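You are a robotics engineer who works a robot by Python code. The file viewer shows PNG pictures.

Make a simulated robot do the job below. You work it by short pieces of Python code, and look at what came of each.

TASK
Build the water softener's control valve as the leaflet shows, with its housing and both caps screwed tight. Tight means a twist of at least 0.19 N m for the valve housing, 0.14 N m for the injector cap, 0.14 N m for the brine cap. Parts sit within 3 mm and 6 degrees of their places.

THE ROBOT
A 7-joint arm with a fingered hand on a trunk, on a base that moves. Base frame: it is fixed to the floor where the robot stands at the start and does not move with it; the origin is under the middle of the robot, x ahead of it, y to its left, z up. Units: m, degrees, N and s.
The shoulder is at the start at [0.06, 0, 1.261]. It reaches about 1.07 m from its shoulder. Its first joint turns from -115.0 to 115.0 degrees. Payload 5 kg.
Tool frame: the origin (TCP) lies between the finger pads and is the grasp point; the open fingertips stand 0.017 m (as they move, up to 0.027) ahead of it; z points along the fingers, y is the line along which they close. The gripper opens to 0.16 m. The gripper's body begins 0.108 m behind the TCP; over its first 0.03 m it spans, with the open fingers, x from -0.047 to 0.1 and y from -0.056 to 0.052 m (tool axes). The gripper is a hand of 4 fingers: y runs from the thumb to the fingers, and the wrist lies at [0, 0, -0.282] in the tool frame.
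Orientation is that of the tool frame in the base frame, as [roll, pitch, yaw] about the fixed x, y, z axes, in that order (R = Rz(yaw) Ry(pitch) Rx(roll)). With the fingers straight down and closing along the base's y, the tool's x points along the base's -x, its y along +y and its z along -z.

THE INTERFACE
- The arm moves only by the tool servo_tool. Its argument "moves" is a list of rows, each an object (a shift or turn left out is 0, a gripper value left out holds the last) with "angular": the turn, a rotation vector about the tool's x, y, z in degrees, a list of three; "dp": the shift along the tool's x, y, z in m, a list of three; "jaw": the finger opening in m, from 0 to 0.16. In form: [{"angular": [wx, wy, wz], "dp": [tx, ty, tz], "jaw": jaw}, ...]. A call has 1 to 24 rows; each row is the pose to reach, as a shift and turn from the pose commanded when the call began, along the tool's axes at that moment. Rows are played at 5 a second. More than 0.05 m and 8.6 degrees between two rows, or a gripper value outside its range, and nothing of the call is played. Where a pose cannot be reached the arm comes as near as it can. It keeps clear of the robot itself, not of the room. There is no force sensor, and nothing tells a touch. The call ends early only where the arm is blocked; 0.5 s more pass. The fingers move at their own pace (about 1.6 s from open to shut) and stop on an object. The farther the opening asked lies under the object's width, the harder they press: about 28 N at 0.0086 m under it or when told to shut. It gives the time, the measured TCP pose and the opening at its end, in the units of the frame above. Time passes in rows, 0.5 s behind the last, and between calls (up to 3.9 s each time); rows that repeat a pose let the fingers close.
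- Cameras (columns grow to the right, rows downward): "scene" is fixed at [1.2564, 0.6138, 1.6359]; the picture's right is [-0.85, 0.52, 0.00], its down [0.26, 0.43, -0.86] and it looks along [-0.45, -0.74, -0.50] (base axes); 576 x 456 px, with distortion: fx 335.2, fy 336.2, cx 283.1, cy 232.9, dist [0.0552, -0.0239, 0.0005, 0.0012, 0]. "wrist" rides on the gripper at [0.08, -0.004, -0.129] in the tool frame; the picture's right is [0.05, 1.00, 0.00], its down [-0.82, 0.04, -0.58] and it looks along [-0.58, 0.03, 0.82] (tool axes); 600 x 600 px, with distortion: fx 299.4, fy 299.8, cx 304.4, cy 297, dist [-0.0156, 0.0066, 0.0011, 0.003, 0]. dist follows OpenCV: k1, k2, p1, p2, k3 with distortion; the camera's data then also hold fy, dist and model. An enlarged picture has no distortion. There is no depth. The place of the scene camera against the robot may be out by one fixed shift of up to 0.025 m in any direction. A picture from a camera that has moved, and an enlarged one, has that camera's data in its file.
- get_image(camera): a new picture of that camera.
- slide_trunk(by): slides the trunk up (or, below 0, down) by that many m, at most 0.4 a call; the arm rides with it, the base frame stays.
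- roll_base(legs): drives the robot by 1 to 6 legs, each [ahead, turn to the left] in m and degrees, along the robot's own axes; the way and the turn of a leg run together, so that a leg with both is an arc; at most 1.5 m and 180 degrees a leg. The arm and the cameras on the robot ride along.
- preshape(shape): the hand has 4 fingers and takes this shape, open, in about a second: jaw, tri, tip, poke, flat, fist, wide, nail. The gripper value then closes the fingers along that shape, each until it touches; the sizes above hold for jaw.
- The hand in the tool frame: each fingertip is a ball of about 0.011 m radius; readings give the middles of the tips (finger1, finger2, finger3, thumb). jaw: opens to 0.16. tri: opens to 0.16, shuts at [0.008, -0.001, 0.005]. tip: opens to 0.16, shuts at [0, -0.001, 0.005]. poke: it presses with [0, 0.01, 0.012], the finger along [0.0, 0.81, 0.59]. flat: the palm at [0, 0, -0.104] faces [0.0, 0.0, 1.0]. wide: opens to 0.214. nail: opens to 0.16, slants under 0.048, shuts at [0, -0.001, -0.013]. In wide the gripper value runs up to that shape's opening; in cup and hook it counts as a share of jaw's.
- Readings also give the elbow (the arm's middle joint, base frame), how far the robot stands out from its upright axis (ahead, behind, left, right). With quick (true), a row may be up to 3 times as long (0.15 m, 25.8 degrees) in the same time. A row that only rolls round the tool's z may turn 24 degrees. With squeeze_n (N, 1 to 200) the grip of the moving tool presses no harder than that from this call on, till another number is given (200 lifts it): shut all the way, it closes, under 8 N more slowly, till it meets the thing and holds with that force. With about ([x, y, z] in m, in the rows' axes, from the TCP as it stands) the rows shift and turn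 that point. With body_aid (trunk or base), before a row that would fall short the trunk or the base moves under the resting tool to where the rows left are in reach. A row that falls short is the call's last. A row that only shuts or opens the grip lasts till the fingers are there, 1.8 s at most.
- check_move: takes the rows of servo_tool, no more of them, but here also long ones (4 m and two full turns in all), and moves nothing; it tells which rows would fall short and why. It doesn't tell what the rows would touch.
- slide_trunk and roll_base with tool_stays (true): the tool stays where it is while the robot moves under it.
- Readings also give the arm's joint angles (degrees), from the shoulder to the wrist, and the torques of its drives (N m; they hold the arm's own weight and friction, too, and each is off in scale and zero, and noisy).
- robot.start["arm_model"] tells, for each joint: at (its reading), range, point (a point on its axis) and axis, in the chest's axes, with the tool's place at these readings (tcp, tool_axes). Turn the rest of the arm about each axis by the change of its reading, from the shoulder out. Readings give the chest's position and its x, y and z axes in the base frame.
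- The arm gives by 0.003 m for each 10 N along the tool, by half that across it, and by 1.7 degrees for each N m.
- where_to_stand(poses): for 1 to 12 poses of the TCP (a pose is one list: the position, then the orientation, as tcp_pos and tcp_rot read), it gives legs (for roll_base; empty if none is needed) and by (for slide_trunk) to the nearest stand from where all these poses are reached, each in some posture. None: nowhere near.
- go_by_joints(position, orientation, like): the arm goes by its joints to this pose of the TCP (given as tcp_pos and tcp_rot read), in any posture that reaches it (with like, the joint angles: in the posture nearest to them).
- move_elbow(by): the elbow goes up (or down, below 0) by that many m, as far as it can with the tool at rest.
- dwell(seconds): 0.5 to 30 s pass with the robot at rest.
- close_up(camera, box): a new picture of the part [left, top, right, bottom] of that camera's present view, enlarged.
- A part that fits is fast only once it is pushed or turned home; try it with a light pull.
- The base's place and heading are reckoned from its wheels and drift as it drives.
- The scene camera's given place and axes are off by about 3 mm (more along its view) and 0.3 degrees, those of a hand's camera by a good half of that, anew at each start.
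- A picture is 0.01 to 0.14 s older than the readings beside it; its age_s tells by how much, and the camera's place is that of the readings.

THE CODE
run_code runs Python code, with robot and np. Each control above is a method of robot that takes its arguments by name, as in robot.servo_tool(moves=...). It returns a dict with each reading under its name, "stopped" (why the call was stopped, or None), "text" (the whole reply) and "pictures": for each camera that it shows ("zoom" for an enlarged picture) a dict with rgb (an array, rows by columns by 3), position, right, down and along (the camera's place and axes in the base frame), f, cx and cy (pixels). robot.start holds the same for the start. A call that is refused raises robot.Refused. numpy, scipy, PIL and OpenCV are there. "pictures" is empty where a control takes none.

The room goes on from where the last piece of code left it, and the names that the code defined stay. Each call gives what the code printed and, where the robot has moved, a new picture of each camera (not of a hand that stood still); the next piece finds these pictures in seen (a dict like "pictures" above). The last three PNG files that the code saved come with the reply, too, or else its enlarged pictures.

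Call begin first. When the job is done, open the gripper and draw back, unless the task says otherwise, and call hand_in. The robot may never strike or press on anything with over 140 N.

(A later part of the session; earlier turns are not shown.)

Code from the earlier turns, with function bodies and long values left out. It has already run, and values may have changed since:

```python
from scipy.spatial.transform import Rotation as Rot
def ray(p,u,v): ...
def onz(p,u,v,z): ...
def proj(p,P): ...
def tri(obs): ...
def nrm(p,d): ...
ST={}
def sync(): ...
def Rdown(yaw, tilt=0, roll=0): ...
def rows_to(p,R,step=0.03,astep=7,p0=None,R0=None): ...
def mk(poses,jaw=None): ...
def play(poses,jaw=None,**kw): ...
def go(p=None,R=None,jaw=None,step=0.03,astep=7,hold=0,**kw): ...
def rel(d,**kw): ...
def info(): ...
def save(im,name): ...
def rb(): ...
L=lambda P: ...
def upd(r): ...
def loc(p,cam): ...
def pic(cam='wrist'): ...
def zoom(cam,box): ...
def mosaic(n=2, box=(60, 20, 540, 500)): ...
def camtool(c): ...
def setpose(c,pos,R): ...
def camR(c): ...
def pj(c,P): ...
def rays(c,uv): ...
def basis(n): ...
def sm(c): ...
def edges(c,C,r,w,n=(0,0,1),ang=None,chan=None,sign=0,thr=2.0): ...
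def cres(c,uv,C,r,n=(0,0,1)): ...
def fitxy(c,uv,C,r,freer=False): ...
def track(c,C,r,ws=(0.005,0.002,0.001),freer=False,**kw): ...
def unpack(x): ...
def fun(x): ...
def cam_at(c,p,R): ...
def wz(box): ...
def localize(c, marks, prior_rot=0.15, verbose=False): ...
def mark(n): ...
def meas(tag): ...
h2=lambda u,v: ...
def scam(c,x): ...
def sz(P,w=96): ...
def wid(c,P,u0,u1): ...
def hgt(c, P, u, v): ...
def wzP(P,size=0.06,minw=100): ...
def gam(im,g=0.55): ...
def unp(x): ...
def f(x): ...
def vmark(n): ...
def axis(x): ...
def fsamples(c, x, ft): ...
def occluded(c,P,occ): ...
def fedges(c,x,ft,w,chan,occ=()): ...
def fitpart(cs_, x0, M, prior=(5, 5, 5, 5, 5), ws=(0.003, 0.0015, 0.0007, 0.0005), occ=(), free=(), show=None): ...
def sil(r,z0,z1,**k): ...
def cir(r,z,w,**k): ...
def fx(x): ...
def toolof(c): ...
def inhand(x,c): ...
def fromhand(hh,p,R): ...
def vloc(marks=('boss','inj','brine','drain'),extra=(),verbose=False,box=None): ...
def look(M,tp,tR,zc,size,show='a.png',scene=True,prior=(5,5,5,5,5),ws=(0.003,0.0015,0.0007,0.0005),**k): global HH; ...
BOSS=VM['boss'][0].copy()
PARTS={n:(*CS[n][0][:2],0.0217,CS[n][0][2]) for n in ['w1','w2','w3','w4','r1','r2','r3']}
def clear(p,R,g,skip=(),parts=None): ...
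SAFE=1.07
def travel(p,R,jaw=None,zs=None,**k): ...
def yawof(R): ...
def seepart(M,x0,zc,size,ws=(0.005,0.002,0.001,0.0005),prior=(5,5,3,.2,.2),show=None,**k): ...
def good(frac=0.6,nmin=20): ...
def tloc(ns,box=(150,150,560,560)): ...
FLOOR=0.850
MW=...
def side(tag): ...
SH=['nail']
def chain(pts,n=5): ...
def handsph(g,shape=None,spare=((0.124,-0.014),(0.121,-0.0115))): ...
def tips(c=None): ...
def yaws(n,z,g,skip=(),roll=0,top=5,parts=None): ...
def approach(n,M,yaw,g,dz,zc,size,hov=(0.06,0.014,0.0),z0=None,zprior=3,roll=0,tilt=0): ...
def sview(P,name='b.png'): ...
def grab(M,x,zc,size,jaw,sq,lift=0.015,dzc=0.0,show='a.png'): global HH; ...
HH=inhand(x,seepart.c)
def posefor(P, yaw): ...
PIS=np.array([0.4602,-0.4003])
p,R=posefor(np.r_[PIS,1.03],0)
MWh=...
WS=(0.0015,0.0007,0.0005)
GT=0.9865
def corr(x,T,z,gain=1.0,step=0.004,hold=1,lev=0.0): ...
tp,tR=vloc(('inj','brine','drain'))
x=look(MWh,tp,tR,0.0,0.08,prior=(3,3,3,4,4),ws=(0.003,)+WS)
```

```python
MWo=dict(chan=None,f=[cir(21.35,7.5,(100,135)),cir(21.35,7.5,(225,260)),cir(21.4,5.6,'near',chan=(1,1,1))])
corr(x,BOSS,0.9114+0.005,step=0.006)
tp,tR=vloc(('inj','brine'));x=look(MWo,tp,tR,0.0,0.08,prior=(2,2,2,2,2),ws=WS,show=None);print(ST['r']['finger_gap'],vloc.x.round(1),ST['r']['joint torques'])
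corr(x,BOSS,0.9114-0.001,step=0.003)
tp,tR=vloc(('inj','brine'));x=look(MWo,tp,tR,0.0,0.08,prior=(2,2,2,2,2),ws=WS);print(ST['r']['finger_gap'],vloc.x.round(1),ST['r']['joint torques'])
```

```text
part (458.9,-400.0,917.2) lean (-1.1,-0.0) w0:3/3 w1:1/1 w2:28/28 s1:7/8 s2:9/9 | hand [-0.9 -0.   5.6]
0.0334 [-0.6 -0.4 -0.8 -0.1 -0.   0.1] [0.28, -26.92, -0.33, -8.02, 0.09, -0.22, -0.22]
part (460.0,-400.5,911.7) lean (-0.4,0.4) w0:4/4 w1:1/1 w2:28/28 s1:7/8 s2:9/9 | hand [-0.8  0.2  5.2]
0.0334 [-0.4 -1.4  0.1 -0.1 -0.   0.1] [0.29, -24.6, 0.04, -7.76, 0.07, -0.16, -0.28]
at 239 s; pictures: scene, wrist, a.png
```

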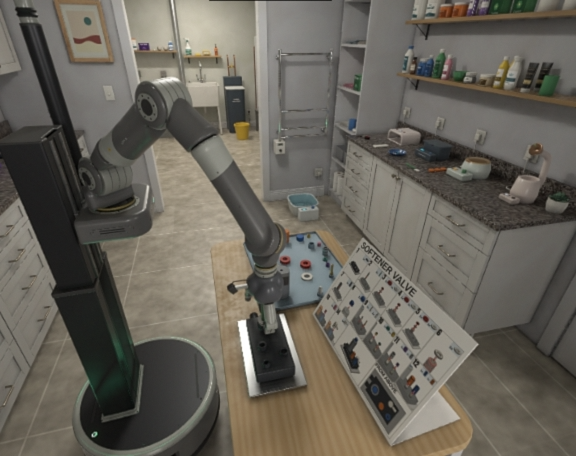

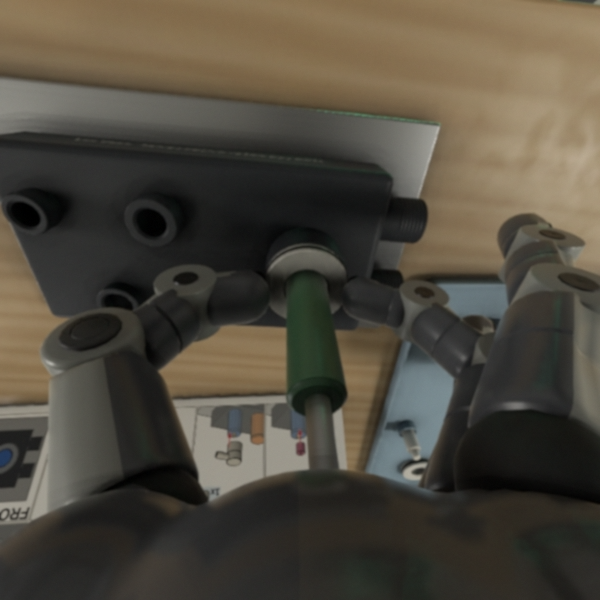

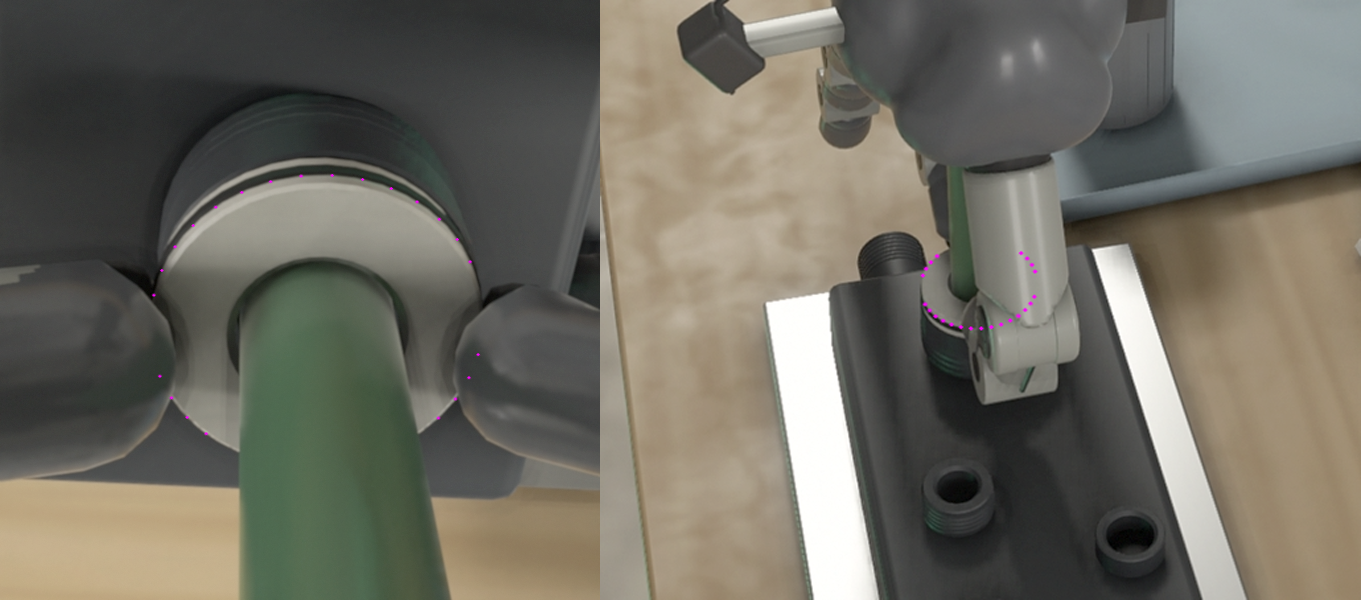

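```python
rel((0,0,-0.0015),hold=1);print(ST['r']['joint torques']);go(jaw=0.048,hold=1);rel((0,0,0.02),step=0.007);go(np.r_[ST['cp'][:2],1.07],step=0.03)
def shape(s):
    if SH[0]!=s: upd(robot.preshape(shape=s));SH[0]=s
del PARTS['w2']
s_=sz(BOSS+[0,0,0.04]);x=fitpart([s_],np.r_[BOSS,0,0],MWo,ws=WS,prior=(1,0.3,3,1,1),show='c.png');print(fx(x),fitpart.q)
shape('tip')
MR=dict(chan=(1,-0.3,-0.3),f=[cir(21.55,14.3,'all')])
yaws('r2',FLOOR+0.0215,0.052)
x=approach('r2',MR,-92,0.052,0.0215,0.01,0.08)
```

```text
[-0.64, -23.02, 0.27, -6.33, 0.26, -0.31, -0.21]
(460.2,-399.9,911.5) lean (0.2,-0.7) s0:8/8 s1:8/8 s2:29/29
r2 -94:18.4(r3) -66:14.0(spout) 10:10.6(w1) -14:9.0(spout) 62:8.8(w1)
clear (0.018124776791709603, 'bcap')
r2 0.06 (624.3,-44.5,849.8) lean (-0.0,-0.1) w0:72/72 off [ 0.8  1.2 -0.2] read z 0.3 [-26.03, -8.07]
r2 0.014 (625.4,-47.3,850.1) lean (-0.0,-0.2) w0:71/72 off [ 1.1 -2.8  0.3] read z -1.2 [-27.04, -7.44]
r2 0.0 (625.5,-46.1,849.2) lean (0.1,-0.2) w0:72/72 off [ 0.1  1.1 -0.9] read z 0.7 [-25.32, -6.38]
at 252 s; pictures: scene, wrist, c.png, a.png
```

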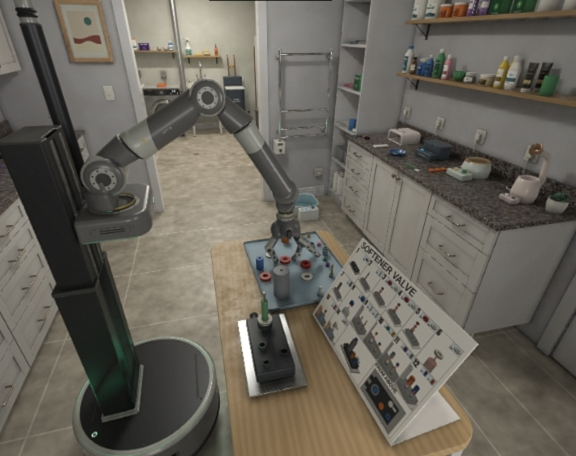

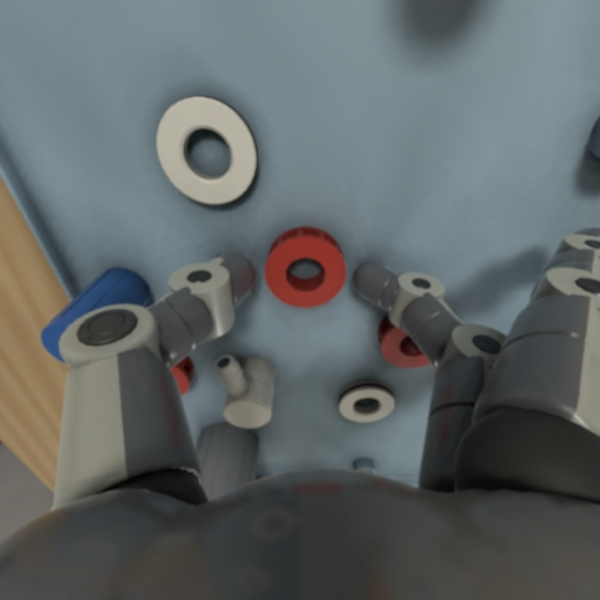

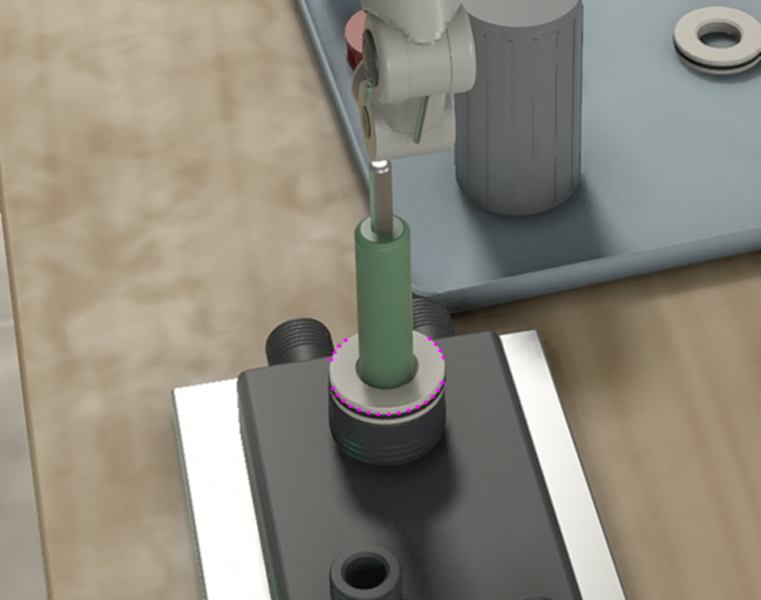

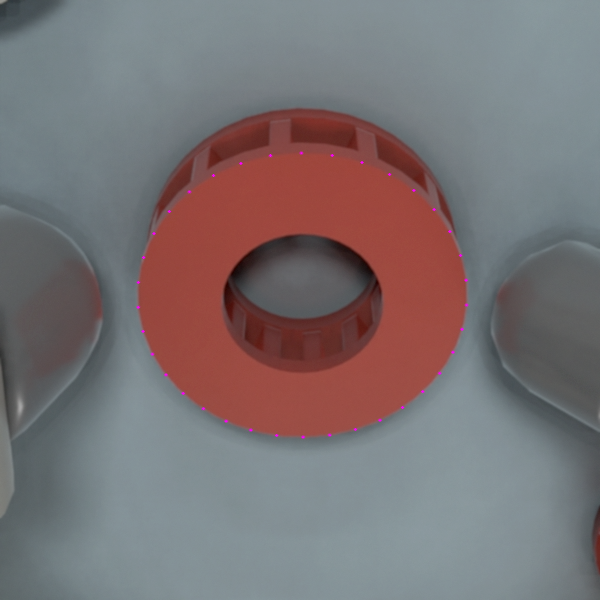

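```python
MR=dict(chan=(1,-0.3,-0.3),f=[cir(21.5,14,'all'),cir(21.5,0,(-55,55))])
def held(M,zc,size,show=None,ws=(0.003,0.0015,0.0007,0.0005)):
    global HH
    x=seepart(M,fromhand(HH,ST['cp'],ST['cR']),zc,size,prior=(3,3,3,4,4),ws=ws,show=show);HH=inhand(x,seepart.c)
    print('held',fx(x),fitpart.q,'hand',(HH[:3]*1e3).round(1),'gap',ST['r']['finger_gap'],'spare',ST['r']['fingertips'][0]);return x
x=grab(MR,x,0.01,0.075,0.037,8,dzc=-0.0015,lift=0.01)
upd(robot.dwell(seconds=3));x=held(MR,0.01,0.075,'a.png')
```

```text
gap 0.0407 [[0.0293, 0.1152, -0.0069], [0.0, 0.0294, 0.0065], [-0.0294, 0.1172, -0.0077], [0.0, -0.0321, 0.004]]
closed (625.1,-46.4,849.2) lean (-0.3,-0.3) w0:56/56 w1:22/23
lifted (625.8,-46.3,858.8) lean (-1.0,-0.4) w0:55/55 w1:23/23 hand [-0.1  0.4 21.3] gap 0.0387
held (625.9,-46.3,858.4) lean (-0.3,-0.4) w0:52/52 w1:23/23 hand [-0.1  0.4 21.7] gap 0.0378 spare [0.0303, 0.1079, -0.0019]
at 257 s; pictures: scene, wrist, a.png
```

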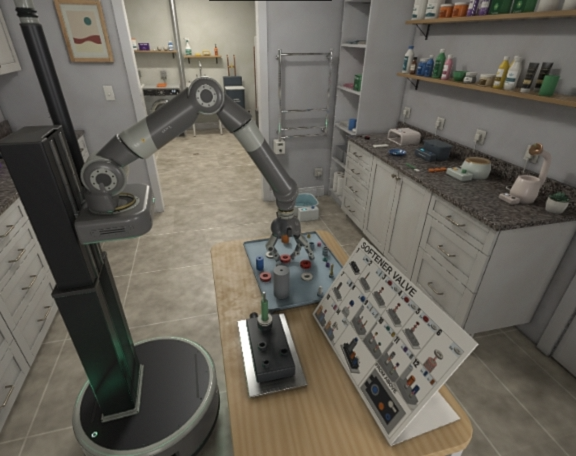

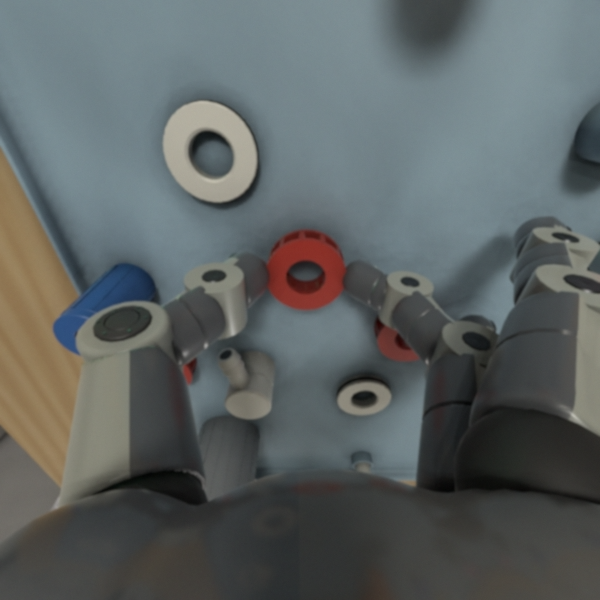

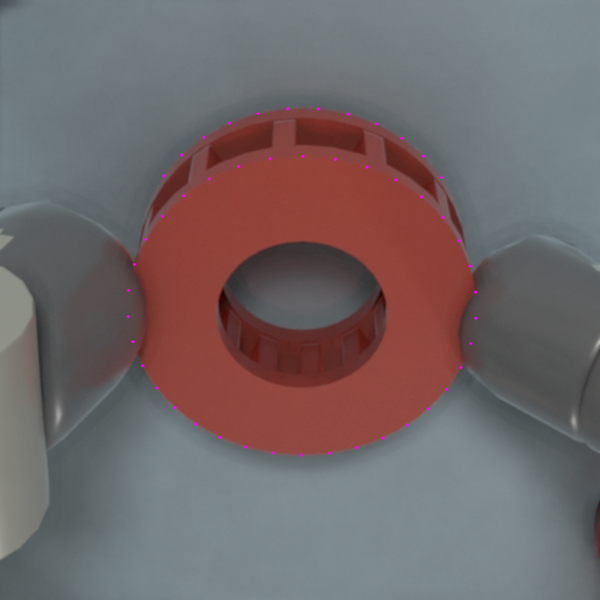

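```python
rel((0,0,-0.009),step=0.003,hold=1);go(jaw=0.052,hold=1);rel((0,0,0.03),step=0.01);rel((0,0,0.1));shape('nail')
for n in ['r2','r3','r1']: yaws(n,FLOOR+0.0012,0.048,roll=1.3)
```

```text
r2 -66:9.8(spout) -90:9.7(bcap) 8:6.9(w1) -10:5.0(orange) -200:-2.5(elbow)
r3 20:9.7(r2) -172:4.4(w3) -214:2.5(w3) -60:1.7(rim) -90:0.6(rim)
r1 -204:0.2(house) -22:-1.7(bcap) -214:-2.3(rim) 36:-2.8(house) -48:-8.4(rim)
at 263 s; pictures: scene, wrist
```

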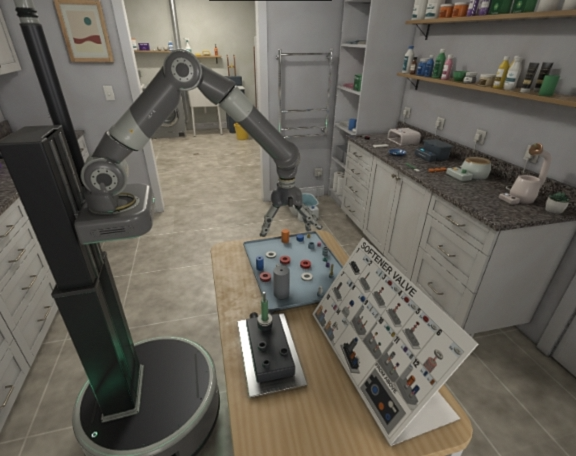

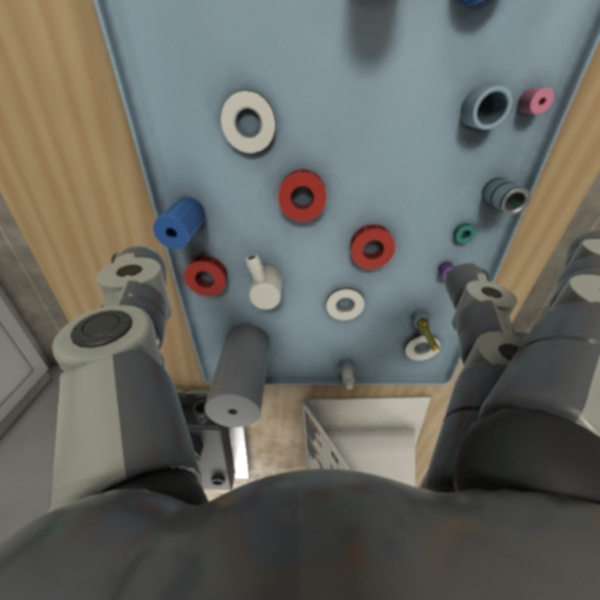

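```python
x=approach('r2',MR,-90,0.048,0.001,0.01,0.08,roll=1.3)
x=grab(MR,x,0.01,0.075,0.035,6,dzc=x[2]+0.0002-ST['cp'][2],lift=0.012)
upd(robot.dwell(seconds=3));x=held(MR,0.01,0.075,'a.png')
```

```text
clear (0.009670151915238765, 'bcap')
r2 0.06 (623.9,-47.4,850.6) lean (0.0,0.1) w0:71/72 w1:20/23 off [ 0.4 -1.8  0.6] read z -0.8 [-26.48, -7.61]
r2 0.014 (623.4,-46.5,850.2) lean (0.0,0.0) w0:72/72 w1:20/23 off [-0.4  1.  -0.5] read z 0.4 [-26.94, -7.17]
r2 0.0 (624.1,-46.8,849.1) lean (0.0,-0.0) w0:68/68 w1:21/23 off [ 0.7 -0.3 -1.1] read z 2.0 [-25.9, -7.04]
gap 0.0381 [[0.0294, 0.1157, -0.0084], [0.0002, 0.0284, -0.0117], [-0.0296, 0.1164, -0.008], [0.0, -0.0328, -0.0142]]
closed (623.7,-46.8,848.4) lean (0.2,-0.0) w0:57/58 w1:22/23
lifted (623.8,-46.7,860.2) lean (-0.4,-0.1) w0:57/57 w1:23/23 hand [ 0.1 -0.4  1.1] gap 0.0377
held (623.8,-46.7,860.2) lean (-0.4,-0.1) w0:57/57 w1:23/23 hand [ 0.1 -0.4  1. ] gap 0.0377 spare [0.0308, 0.0983, 0.0029]
at 275 s; pictures: scene, wrist, a.png
```

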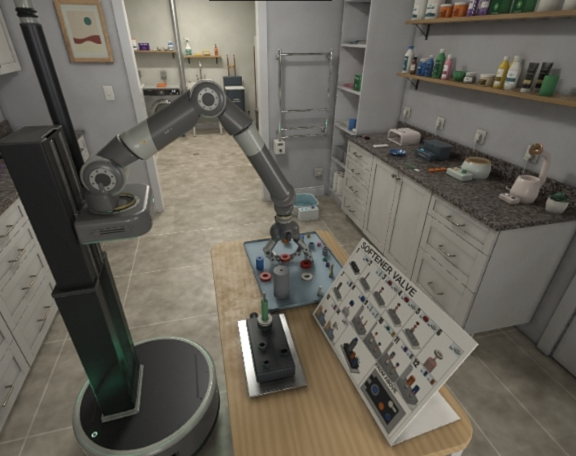

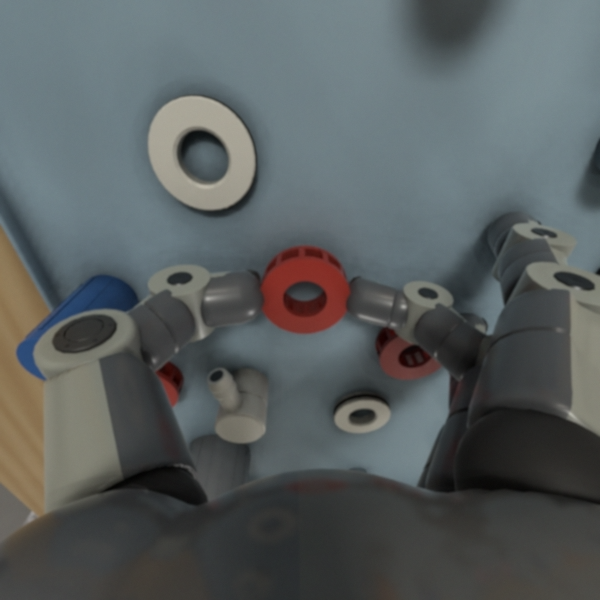

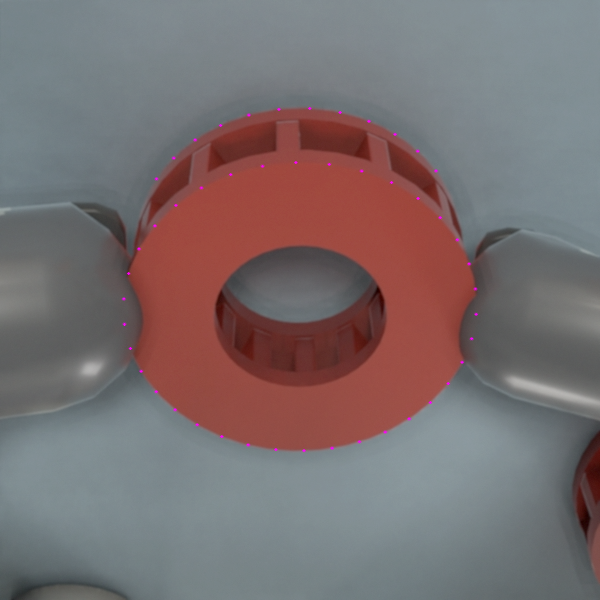

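```python
def see(M,zc=0.004,size=0.08,ws=WS,marks=('inj','brine','drain'),prior=(2,2,2,3,3),show='a.png',**k):
    tp,tR=vloc(marks);x=look(M,tp,tR,zc,size,prior=prior,ws=ws,show=show,**k);print('    arm off',vloc.x[:3].round(1),'tq',ST['r']['joint torques'][1:4:2],'gap',ST['r']['finger_gap']);return x
def align(M,x,T,z,tol=0.0005,n=4,step=0.012,lev=0,**k):
    for i in range(n):
        corr(x,T,z,step=step,gain=1.0 if i==0 else 0.8,lev=lev if i==0 else 0,hold=1 if i==0 else 0);x=see(M,**k)
        if np.linalg.norm(x[:2]-T[:2])<tol: break
    return x
def thread1(M):
    rel((0,0,0.03),step=0.01)
    p,R=posefor(np.r_[PIS,1.03],0);travel(p,R)
    x=see(M,ws=(0.003,)+WS,show=None)
    return align(M,x,PIS,GT+0.004,lev=1)
MRh=dict(chan=(1,-0.5,-0.5),f=[cir(21.5,14,'all',chan=(1,-0.3,-0.3)),cir(21.5,0,(-55,55))])
x=thread1(MRh)
```

```text
part (460.9,-400.7,1026.0) lean (-4.5,0.1) w0:29/45 w1:10/23 s0:8/17 s1:0/6 | hand [-1.2  0.2  3.1]
    arm off [-0.6 -0.9 -2. ] tq [-24.43, -9.31] gap 0.0377
part (460.0,-399.8,993.2) lean (-1.4,-0.0) w0:21/27 w1:14/23 s0:10/18 s1:0/7 | hand [-1.   0.2  1.7]
    arm off [-0.7 -0.4 -0.7] tq [-25.62, -8.91] gap 0.0377
part (460.1,-399.4,991.9) lean (-1.7,1.2) w0:19/27 w1:18/23 s0:6/15 s1:7/7 | hand [-0.6 -0.2  0.7]
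    arm off [-0.5  0.8 -0.3] tq [-25.65, -9.15] gap 0.0377
part (460.2,-400.5,990.8) lean (-1.7,1.1) w0:19/27 w1:18/23 s0:6/14 s1:7/7 | hand [-0.7 -0.2  0.9]
    arm off [-0.5  0.4  0.2] tq [-25.61, -8.96] gap 0.0377
at 283 s; pictures: scene, wrist, a.png
```

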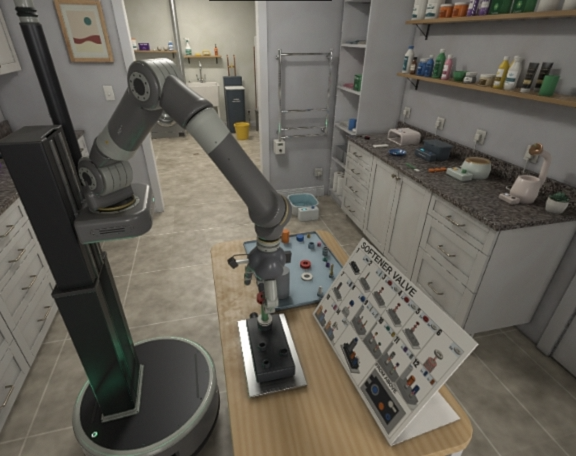

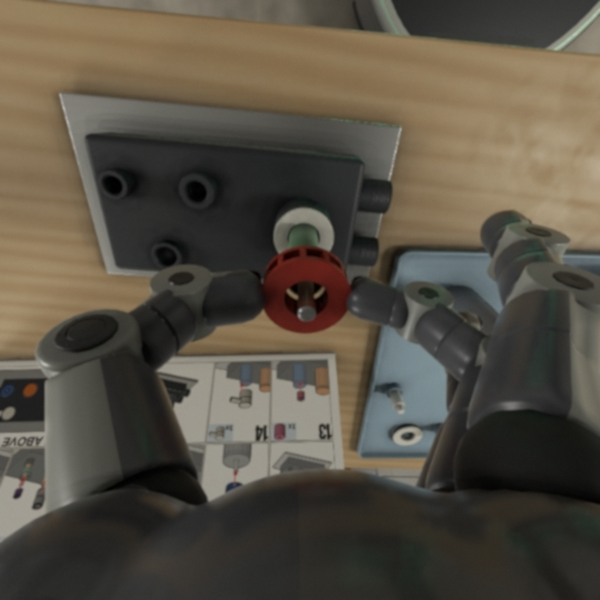

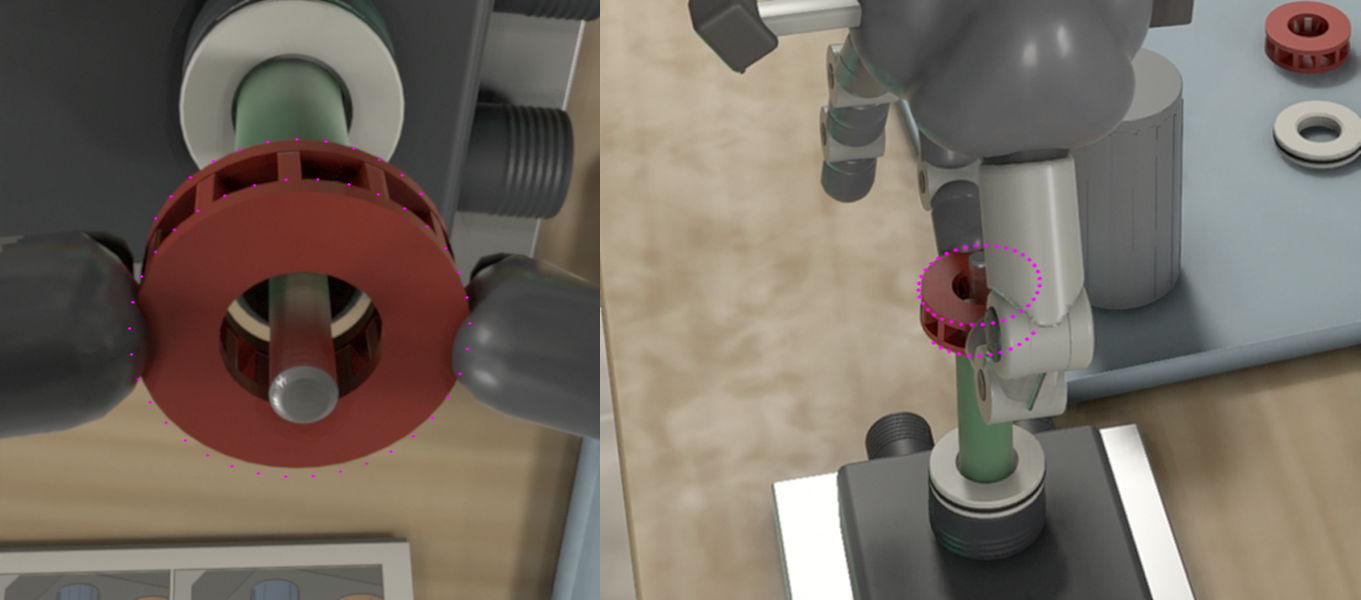

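```python
RED=(1,-1.5,0);NRED=(-1,1.5,0)
MRh=dict(chan=RED,f=[cir(21.5,14,'far'),cir(21.5,0,(-55,55)),cir(10.5,14,(-55,55),chan=NRED,cam='wrist'),cir(10.5,0,(135,225),chan=NRED,cam='wrist')])
R0_=Rdown(-90,0,1.3);HH=np.r_[0.0001,-0.0004,0.001,R0_.inv().apply(axis([0,0,0,-0.4,-0.1]))]
x=see(MRh,ws=(0.002,)+WS,free=[((2,3),'r')]);print(fitpart.y[5:])
```

```text
part (459.8,-400.2,989.9) lean (4.4,0.6) w0:26/26 w1:21/23 w2:16/23 w3:7/10 s0:10/14 s1:8/8 | hand [-0.3  0.1  1.8]
    arm off [-0.5  0.4  0.2] tq [-25.61, -8.96] gap 0.0377
[0.03472062]
at 283 s; pictures: a.png
```

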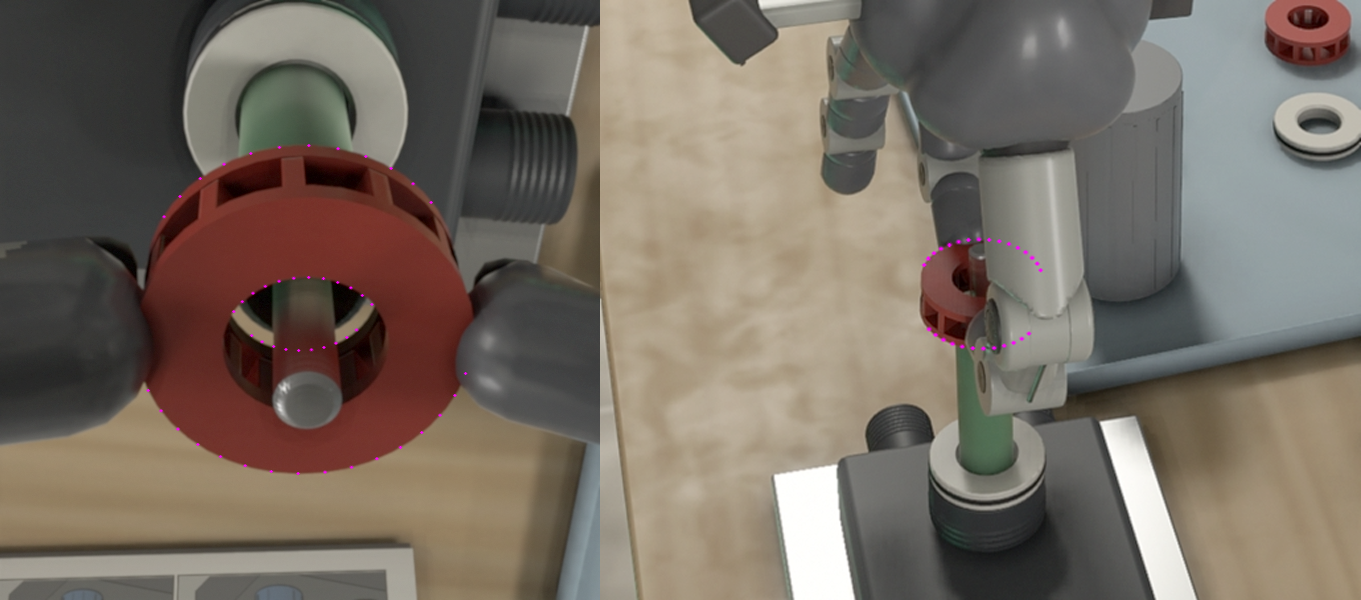

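```python
x=align(MRh,x,PIS,GT+0.002,lev=1,show=None)
MRo=dict(chan=RED,f=[cir(21.5,14,(100,140)),cir(21.5,14,(220,260)),cir(21.5,0,(-55,55)),cir(10.5,14,(-55,55),chan=NRED,cam='wrist')])
corr(x,PIS,GT-0.010,step=0.002);x=see(MRo,ws=(0.003,)+WS)
```

```text
part (459.9,-400.4,987.5) lean (0.4,0.3) w0:26/26 w1:23/23 w2:19/23 w3:0/10 s0:11/12 s1:7/7 | hand [-0.1  0.1  1.6]
    arm off [-0.6  0.4 -1. ] tq [-25.17, -8.92] gap 0.0377
part (459.9,-400.5,976.6) lean (1.0,0.5) w0:7/7 w1:4/4 w2:23/23 w3:23/23 s1:9/9 s2:7/7 | hand [-0.   0.1  1.6]
    arm off [-0.8  0.1 -0.9] tq [-25.36, -8.99] gap 0.0377
at 285 s; pictures: scene, wrist, a.png
```

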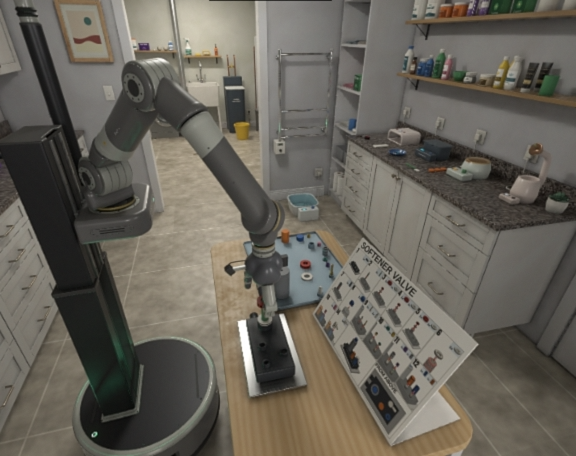

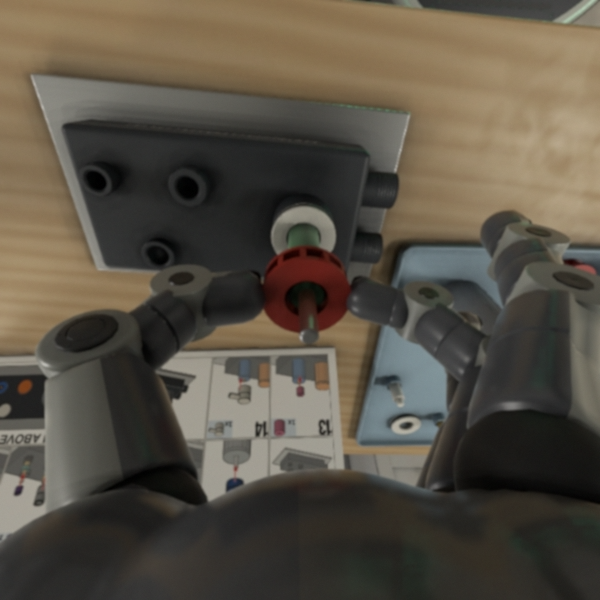

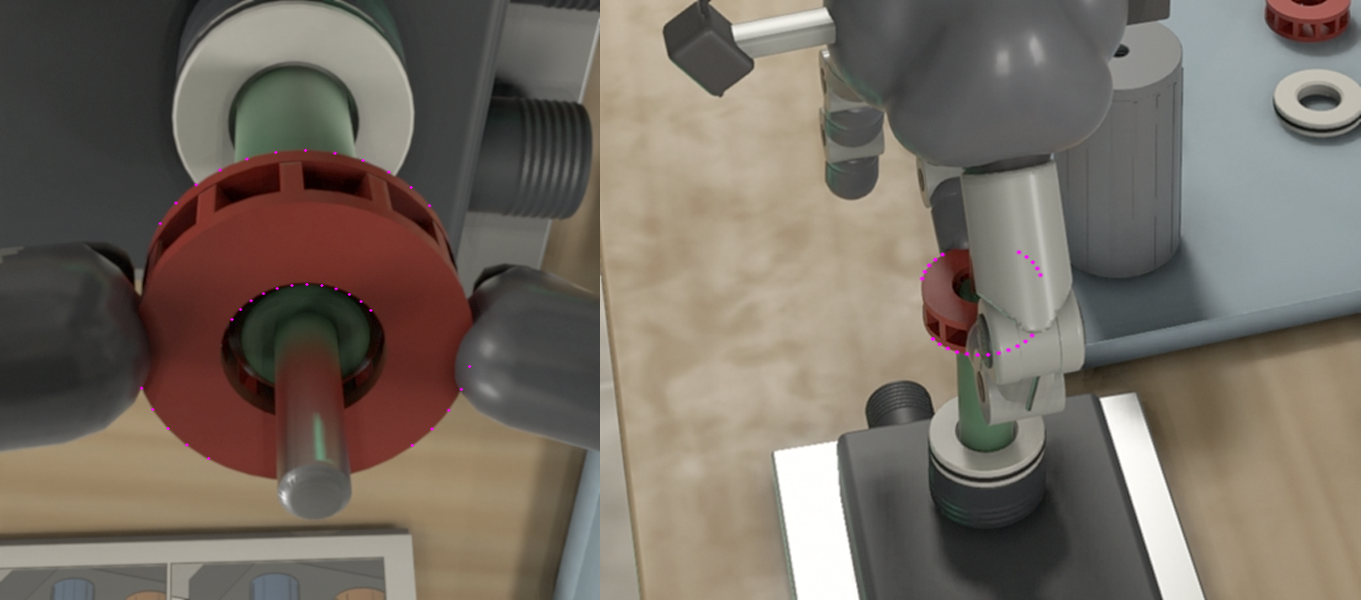

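```python
def seat(Mo,x,z,T=None,press=0.002):
    T=BOSS if T is None else T
    if x[2]>z+0.008:
        corr(x,T,z+0.005,step=0.006);x=see(Mo,marks=('inj','brine'),show=None)
    corr(x,T,z-press,step=0.003,gain=0.7);x=see(Mo,marks=('inj','brine'),show='c.png',ws=(0.003,)+WS);print('seat error mm',round((x[2]-z)*1e3,1))
    return x
def release(g=0.048,up=0.001):
    go(jaw=g,hold=1);rel((0,0,0.02),step=0.007);go(np.r_[ST['cp'][:2],SAFE],step=0.03)
x=seat(MRo,x,0.9194)
if abs(x[2]-0.9194)<0.0015:
    release();del PARTS['r2']
    for n in ['w1','w3','w4']: yaws(n,FLOOR+0.0012,0.048,roll=1.3)
    x=approach('w1',MW,-132,0.048,0.001,0.005,0.085,roll=1.3);info()
```

```text
part (460.1,-399.8,923.5) lean (0.5,0.3) w0:7/7 w1:4/4 w2:22/23 w3:21/21 s1:9/9 s2:7/7 | hand [-0.   0.   1.6]
    arm off [-0.5  0.2 -1.9] tq [-26.55, -8.07] gap 0.0377
part (459.9,-400.0,919.4) lean (0.6,0.5) w0:7/7 w1:4/4 w2:23/23 w3:19/21 s1:8/9 s2:7/7 | hand [-0.1  0.2  0.8]
    arm off [-0.6  0.  -0.7] tq [-24.65, -7.22] gap 0.0379
seat error mm -0.0
w1 -100:18.7(rim) -82:18.1(rim) -132:9.2(r3) 52:5.9(rim) 76:2.4(rim)
w3 18:7.5(house) -42:0.7(teal) -60:0.6(teal) -68:-0.9(teal) -96:-2.1(brass)
w4 -30:2.4(rim) -46:1.2(rim) -128:0.0(rim) -90:-2.9(rim) 46:-3.0(w3)
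clear (0.009150987976888764, 'r3')
w1 0.06 (579.6,13.2,852.5) lean (-0.0,-0.1) w0:31/31 w1:29/29 w2:25/25 w3:21/21 off [0.1 2.4 2.5] read z -1.1 [-24.43, -6.89]
w1 0.014 (578.5,10.6,850.1) lean (0.0,-0.1) w0:31/31 w1:29/29 w2:25/25 w3:21/21 off [-1.1 -2.5 -2.4] read z 0.7 [-25.43, -6.12]
w1 0.0 (580.4,9.0,849.4) lean (0.2,0.0) w0:31/31 w1:29/29 w2:25/25 w3:21/21 off [ 1.9 -1.6 -0.7] read z 2.2 [-23.41, -6.33]
t 301.1 p [0.57750672 0.0116752  0.8533    ] err mm [-0.9  1.   2.2] rot err [ 0.13  0.15 -0.2 ] gap 0.0488 q [-10.9, 50.8, -11.1, 106.5, 12.5, 27.3, 21.1]
at 301 s; pictures: scene, wrist, c.png, a.png
```

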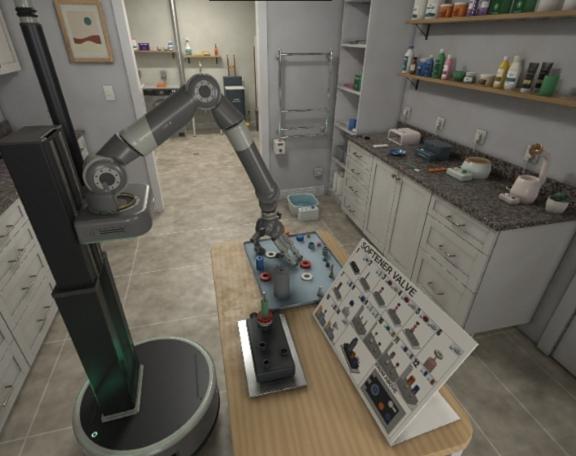

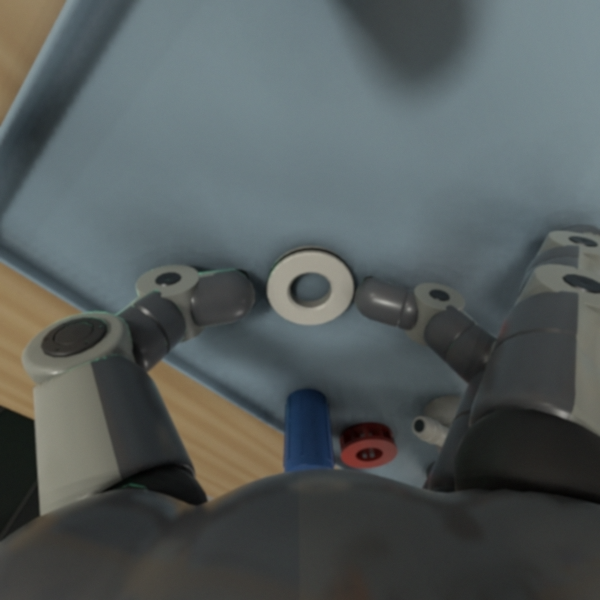

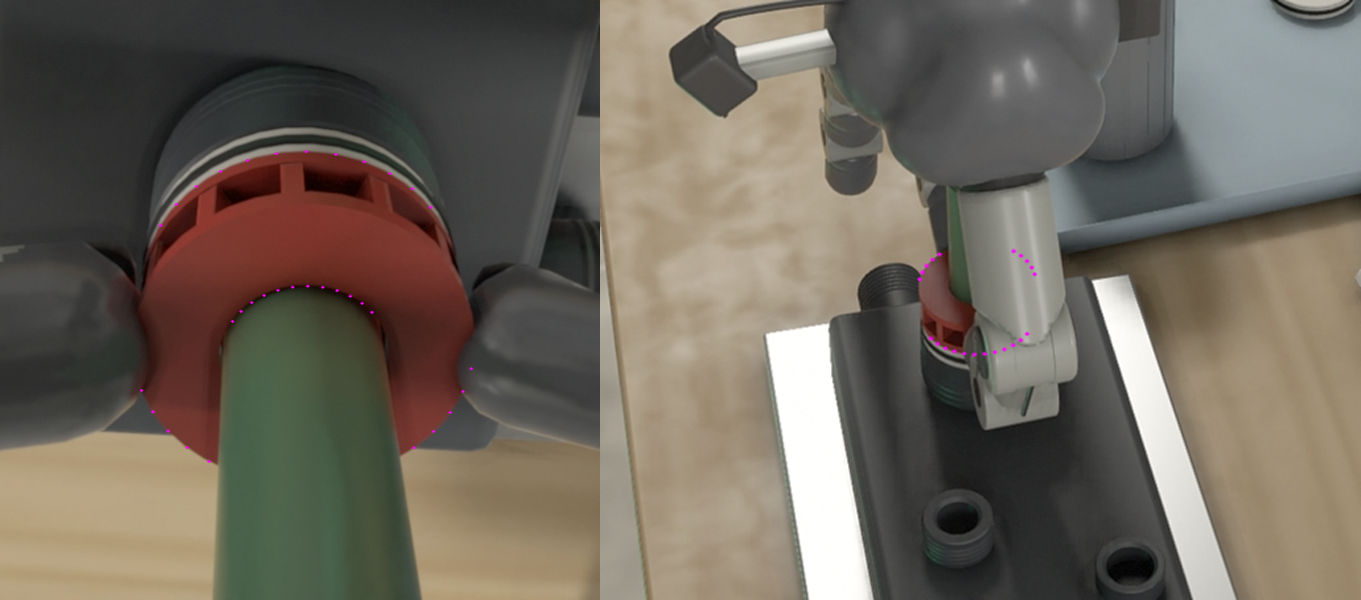

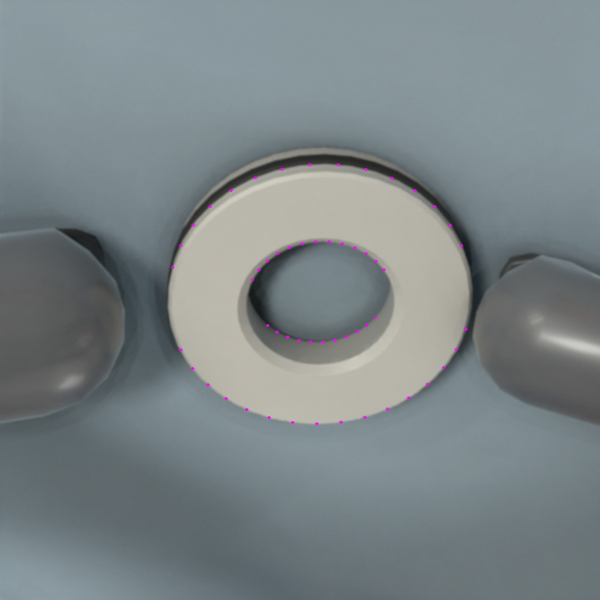

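```python
def grab(M,x,zc,size,jaw,sq,dz,lift=0.015,show='a.png',tol=0.0006,zprior=3):
    global HH
    for i in range(4):
        T=x[:3]+[0,0,dz]
        if i and np.linalg.norm((T-ST['cp'])[:2])<tol: break
        if i: T[2]=ST['cp'][2]
        go(T);x=seepart(M,x,zc,size,prior=(5,5,zprior,.2,.2),ws=(0.003,)+WS);print('centre off',((x[:3]+[0,0,dz]-ST['cp'])*1e3).round(1),ST['r']['joint torques'][1:4:2])
    r=go(jaw=jaw,hold=2,squeeze_n=sq);print('gap',r['finger_gap'],r['fingertips'])
    x=seepart(M,x,zc,size,prior=(5,5,zprior,3,3),ws=(0.003,)+WS);print('closed',fx(x),fitpart.q);HH=inhand(x,seepart.c)
    rel((0,0,lift),step=0.005,hold=1)
    x0=fromhand(HH,ST['cp'],ST['cR'])
    x=seepart(M,x0,zc,size,prior=(3,3,4,4,4),ws=(0.005,0.003)+WS,show=show);HH=inhand(x,seepart.c)
    print('lifted',fx(x),fitpart.q,'hand',(HH[:3]*1e3).round(1),'gap',ST['r']['finger_gap']);return x
x=grab(MW,x,0.005,0.075,0.031,8,0.0002)
```

```text
centre off [ 0.3 -0.5 -0.9] [-22.77, -6.33]
gap 0.0377 [[0.0296, 0.1179, -0.0091], [0.0005, 0.0284, -0.0125], [-0.0295, 0.1187, -0.0087], [0.0007, -0.0309, -0.0155]]
closed (579.7,8.9,848.7) lean (0.2,0.2) w0:25/25 w1:28/28 w2:23/25 w3:21/21
lifted (580.0,9.3,859.8) lean (1.0,-0.8) w0:22/22 w1:28/28 w2:25/25 w3:21/21 hand [-0.  -0.6  4.7] gap 0.0342
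at 304 s; pictures: scene, wrist, a.png
```

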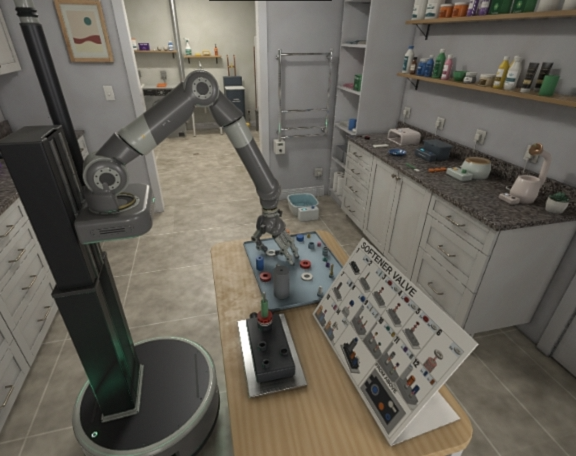

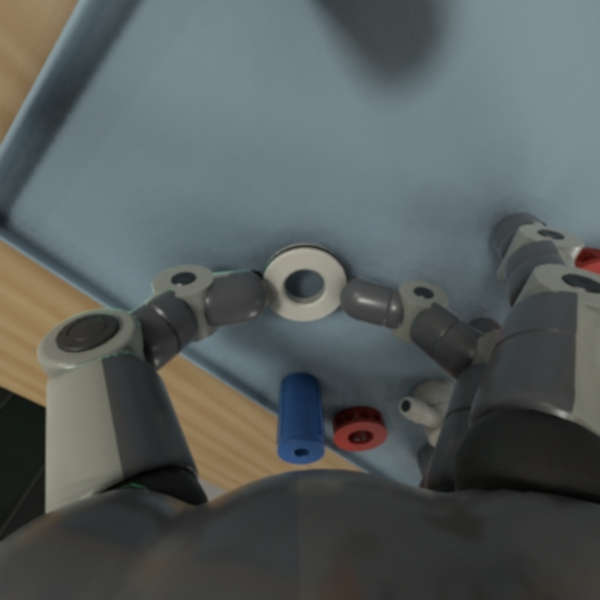

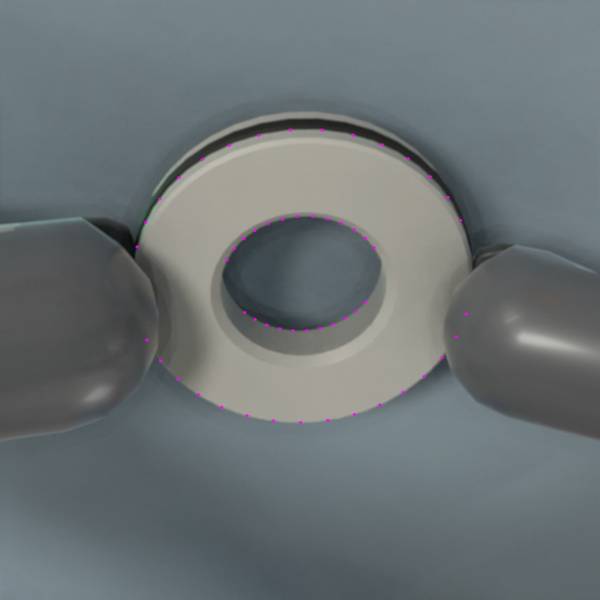

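```python
def thread1(M):
    rel((0,0,0.03),step=0.01)
    p,R=posefor(np.r_[PIS,1.03],0);travel(p,R)
    x=see(M,ws=(0.002,)+WS,show=None)
    if not good(0.55): save(look.cs[0],'a.png');raise RuntimeError('bad fit')
    return align(M,x,PIS,GT+0.003,tol=0.0006)
def thread2(M,Mo,x,z):
    assert good(0.5) and np.linalg.norm(x[:2]-PIS)<0.001 and np.hypot(*x[3:5])<3.5
    h0=HH.copy()
    corr(x,PIS,GT-0.010,step=0.003,gain=0.7);x=see(Mo,ws=(0.002,)+WS)
    assert abs(x[2]-(GT-0.010))<0.003 and np.hypot(*x[3:5])<4
    return seat(Mo,x,z)
x=thread1(MWh);x=thread2(MWh,MWo,x,0.9334)
```

```text
part (460.3,-399.8,1028.7) lean (-0.9,1.1) w0:12/21 w1:28/28 w2:25/25 w3:21/21 s0:11/12 s1:9/9 | hand [-0.3  0.3  5.6]
    arm off [-0.2 -0.4 -0.4] tq [-24.7, -9.43] gap 0.0334
part (459.5,-400.0,988.3) lean (-1.1,1.1) w0:11/21 w1:28/28 w2:25/25 w3:11/11 s0:11/12 s1:9/9 | hand [-0.4  0.3  5.6]
    arm off [-0.9 -0.1 -1.6] tq [-24.67, -8.89] gap 0.0334
part (460.4,-400.2,989.2) lean (-1.1,1.1) w0:9/21 w1:28/28 w2:25/25 w3:12/12 s0:12/12 s1:9/9 | hand [-0.5  0.3  5.8]
    arm off [-0.7 -0.  -1.8] tq [-25.22, -9.31] gap 0.0334
part (460.7,-401.1,976.5) lean (-0.3,1.2) w0:4/4 w2:28/28 s1:8/8 s2:9/9 | hand [-0.4  0.3  6.2]
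    arm off [-0.2 -0.9 -1.3] tq [-25.63, -9.16] gap 0.0334
part (460.6,-399.4,938.5) lean (-0.3,1.2) w0:4/4 w2:28/28 s1:8/8 s2:9/9 | hand [-0.4  0.3  6.2]
    arm off [ 0.6 -0.5 -1.2] tq [-25.9, -8.22] gap 0.0334
part (459.6,-399.8,933.6) lean (0.2,0.4) w0:4/4 w1:0/1 w2:28/28 s1:8/8 s2:9/9 | hand [-0.4  0.4  5.9]
    arm off [ 0.2 -0.5  0.7] tq [-23.03, -6.95] gap 0.0336
seat error mm 0.2
at 317 s; pictures: scene, wrist, a.png, c.png
```

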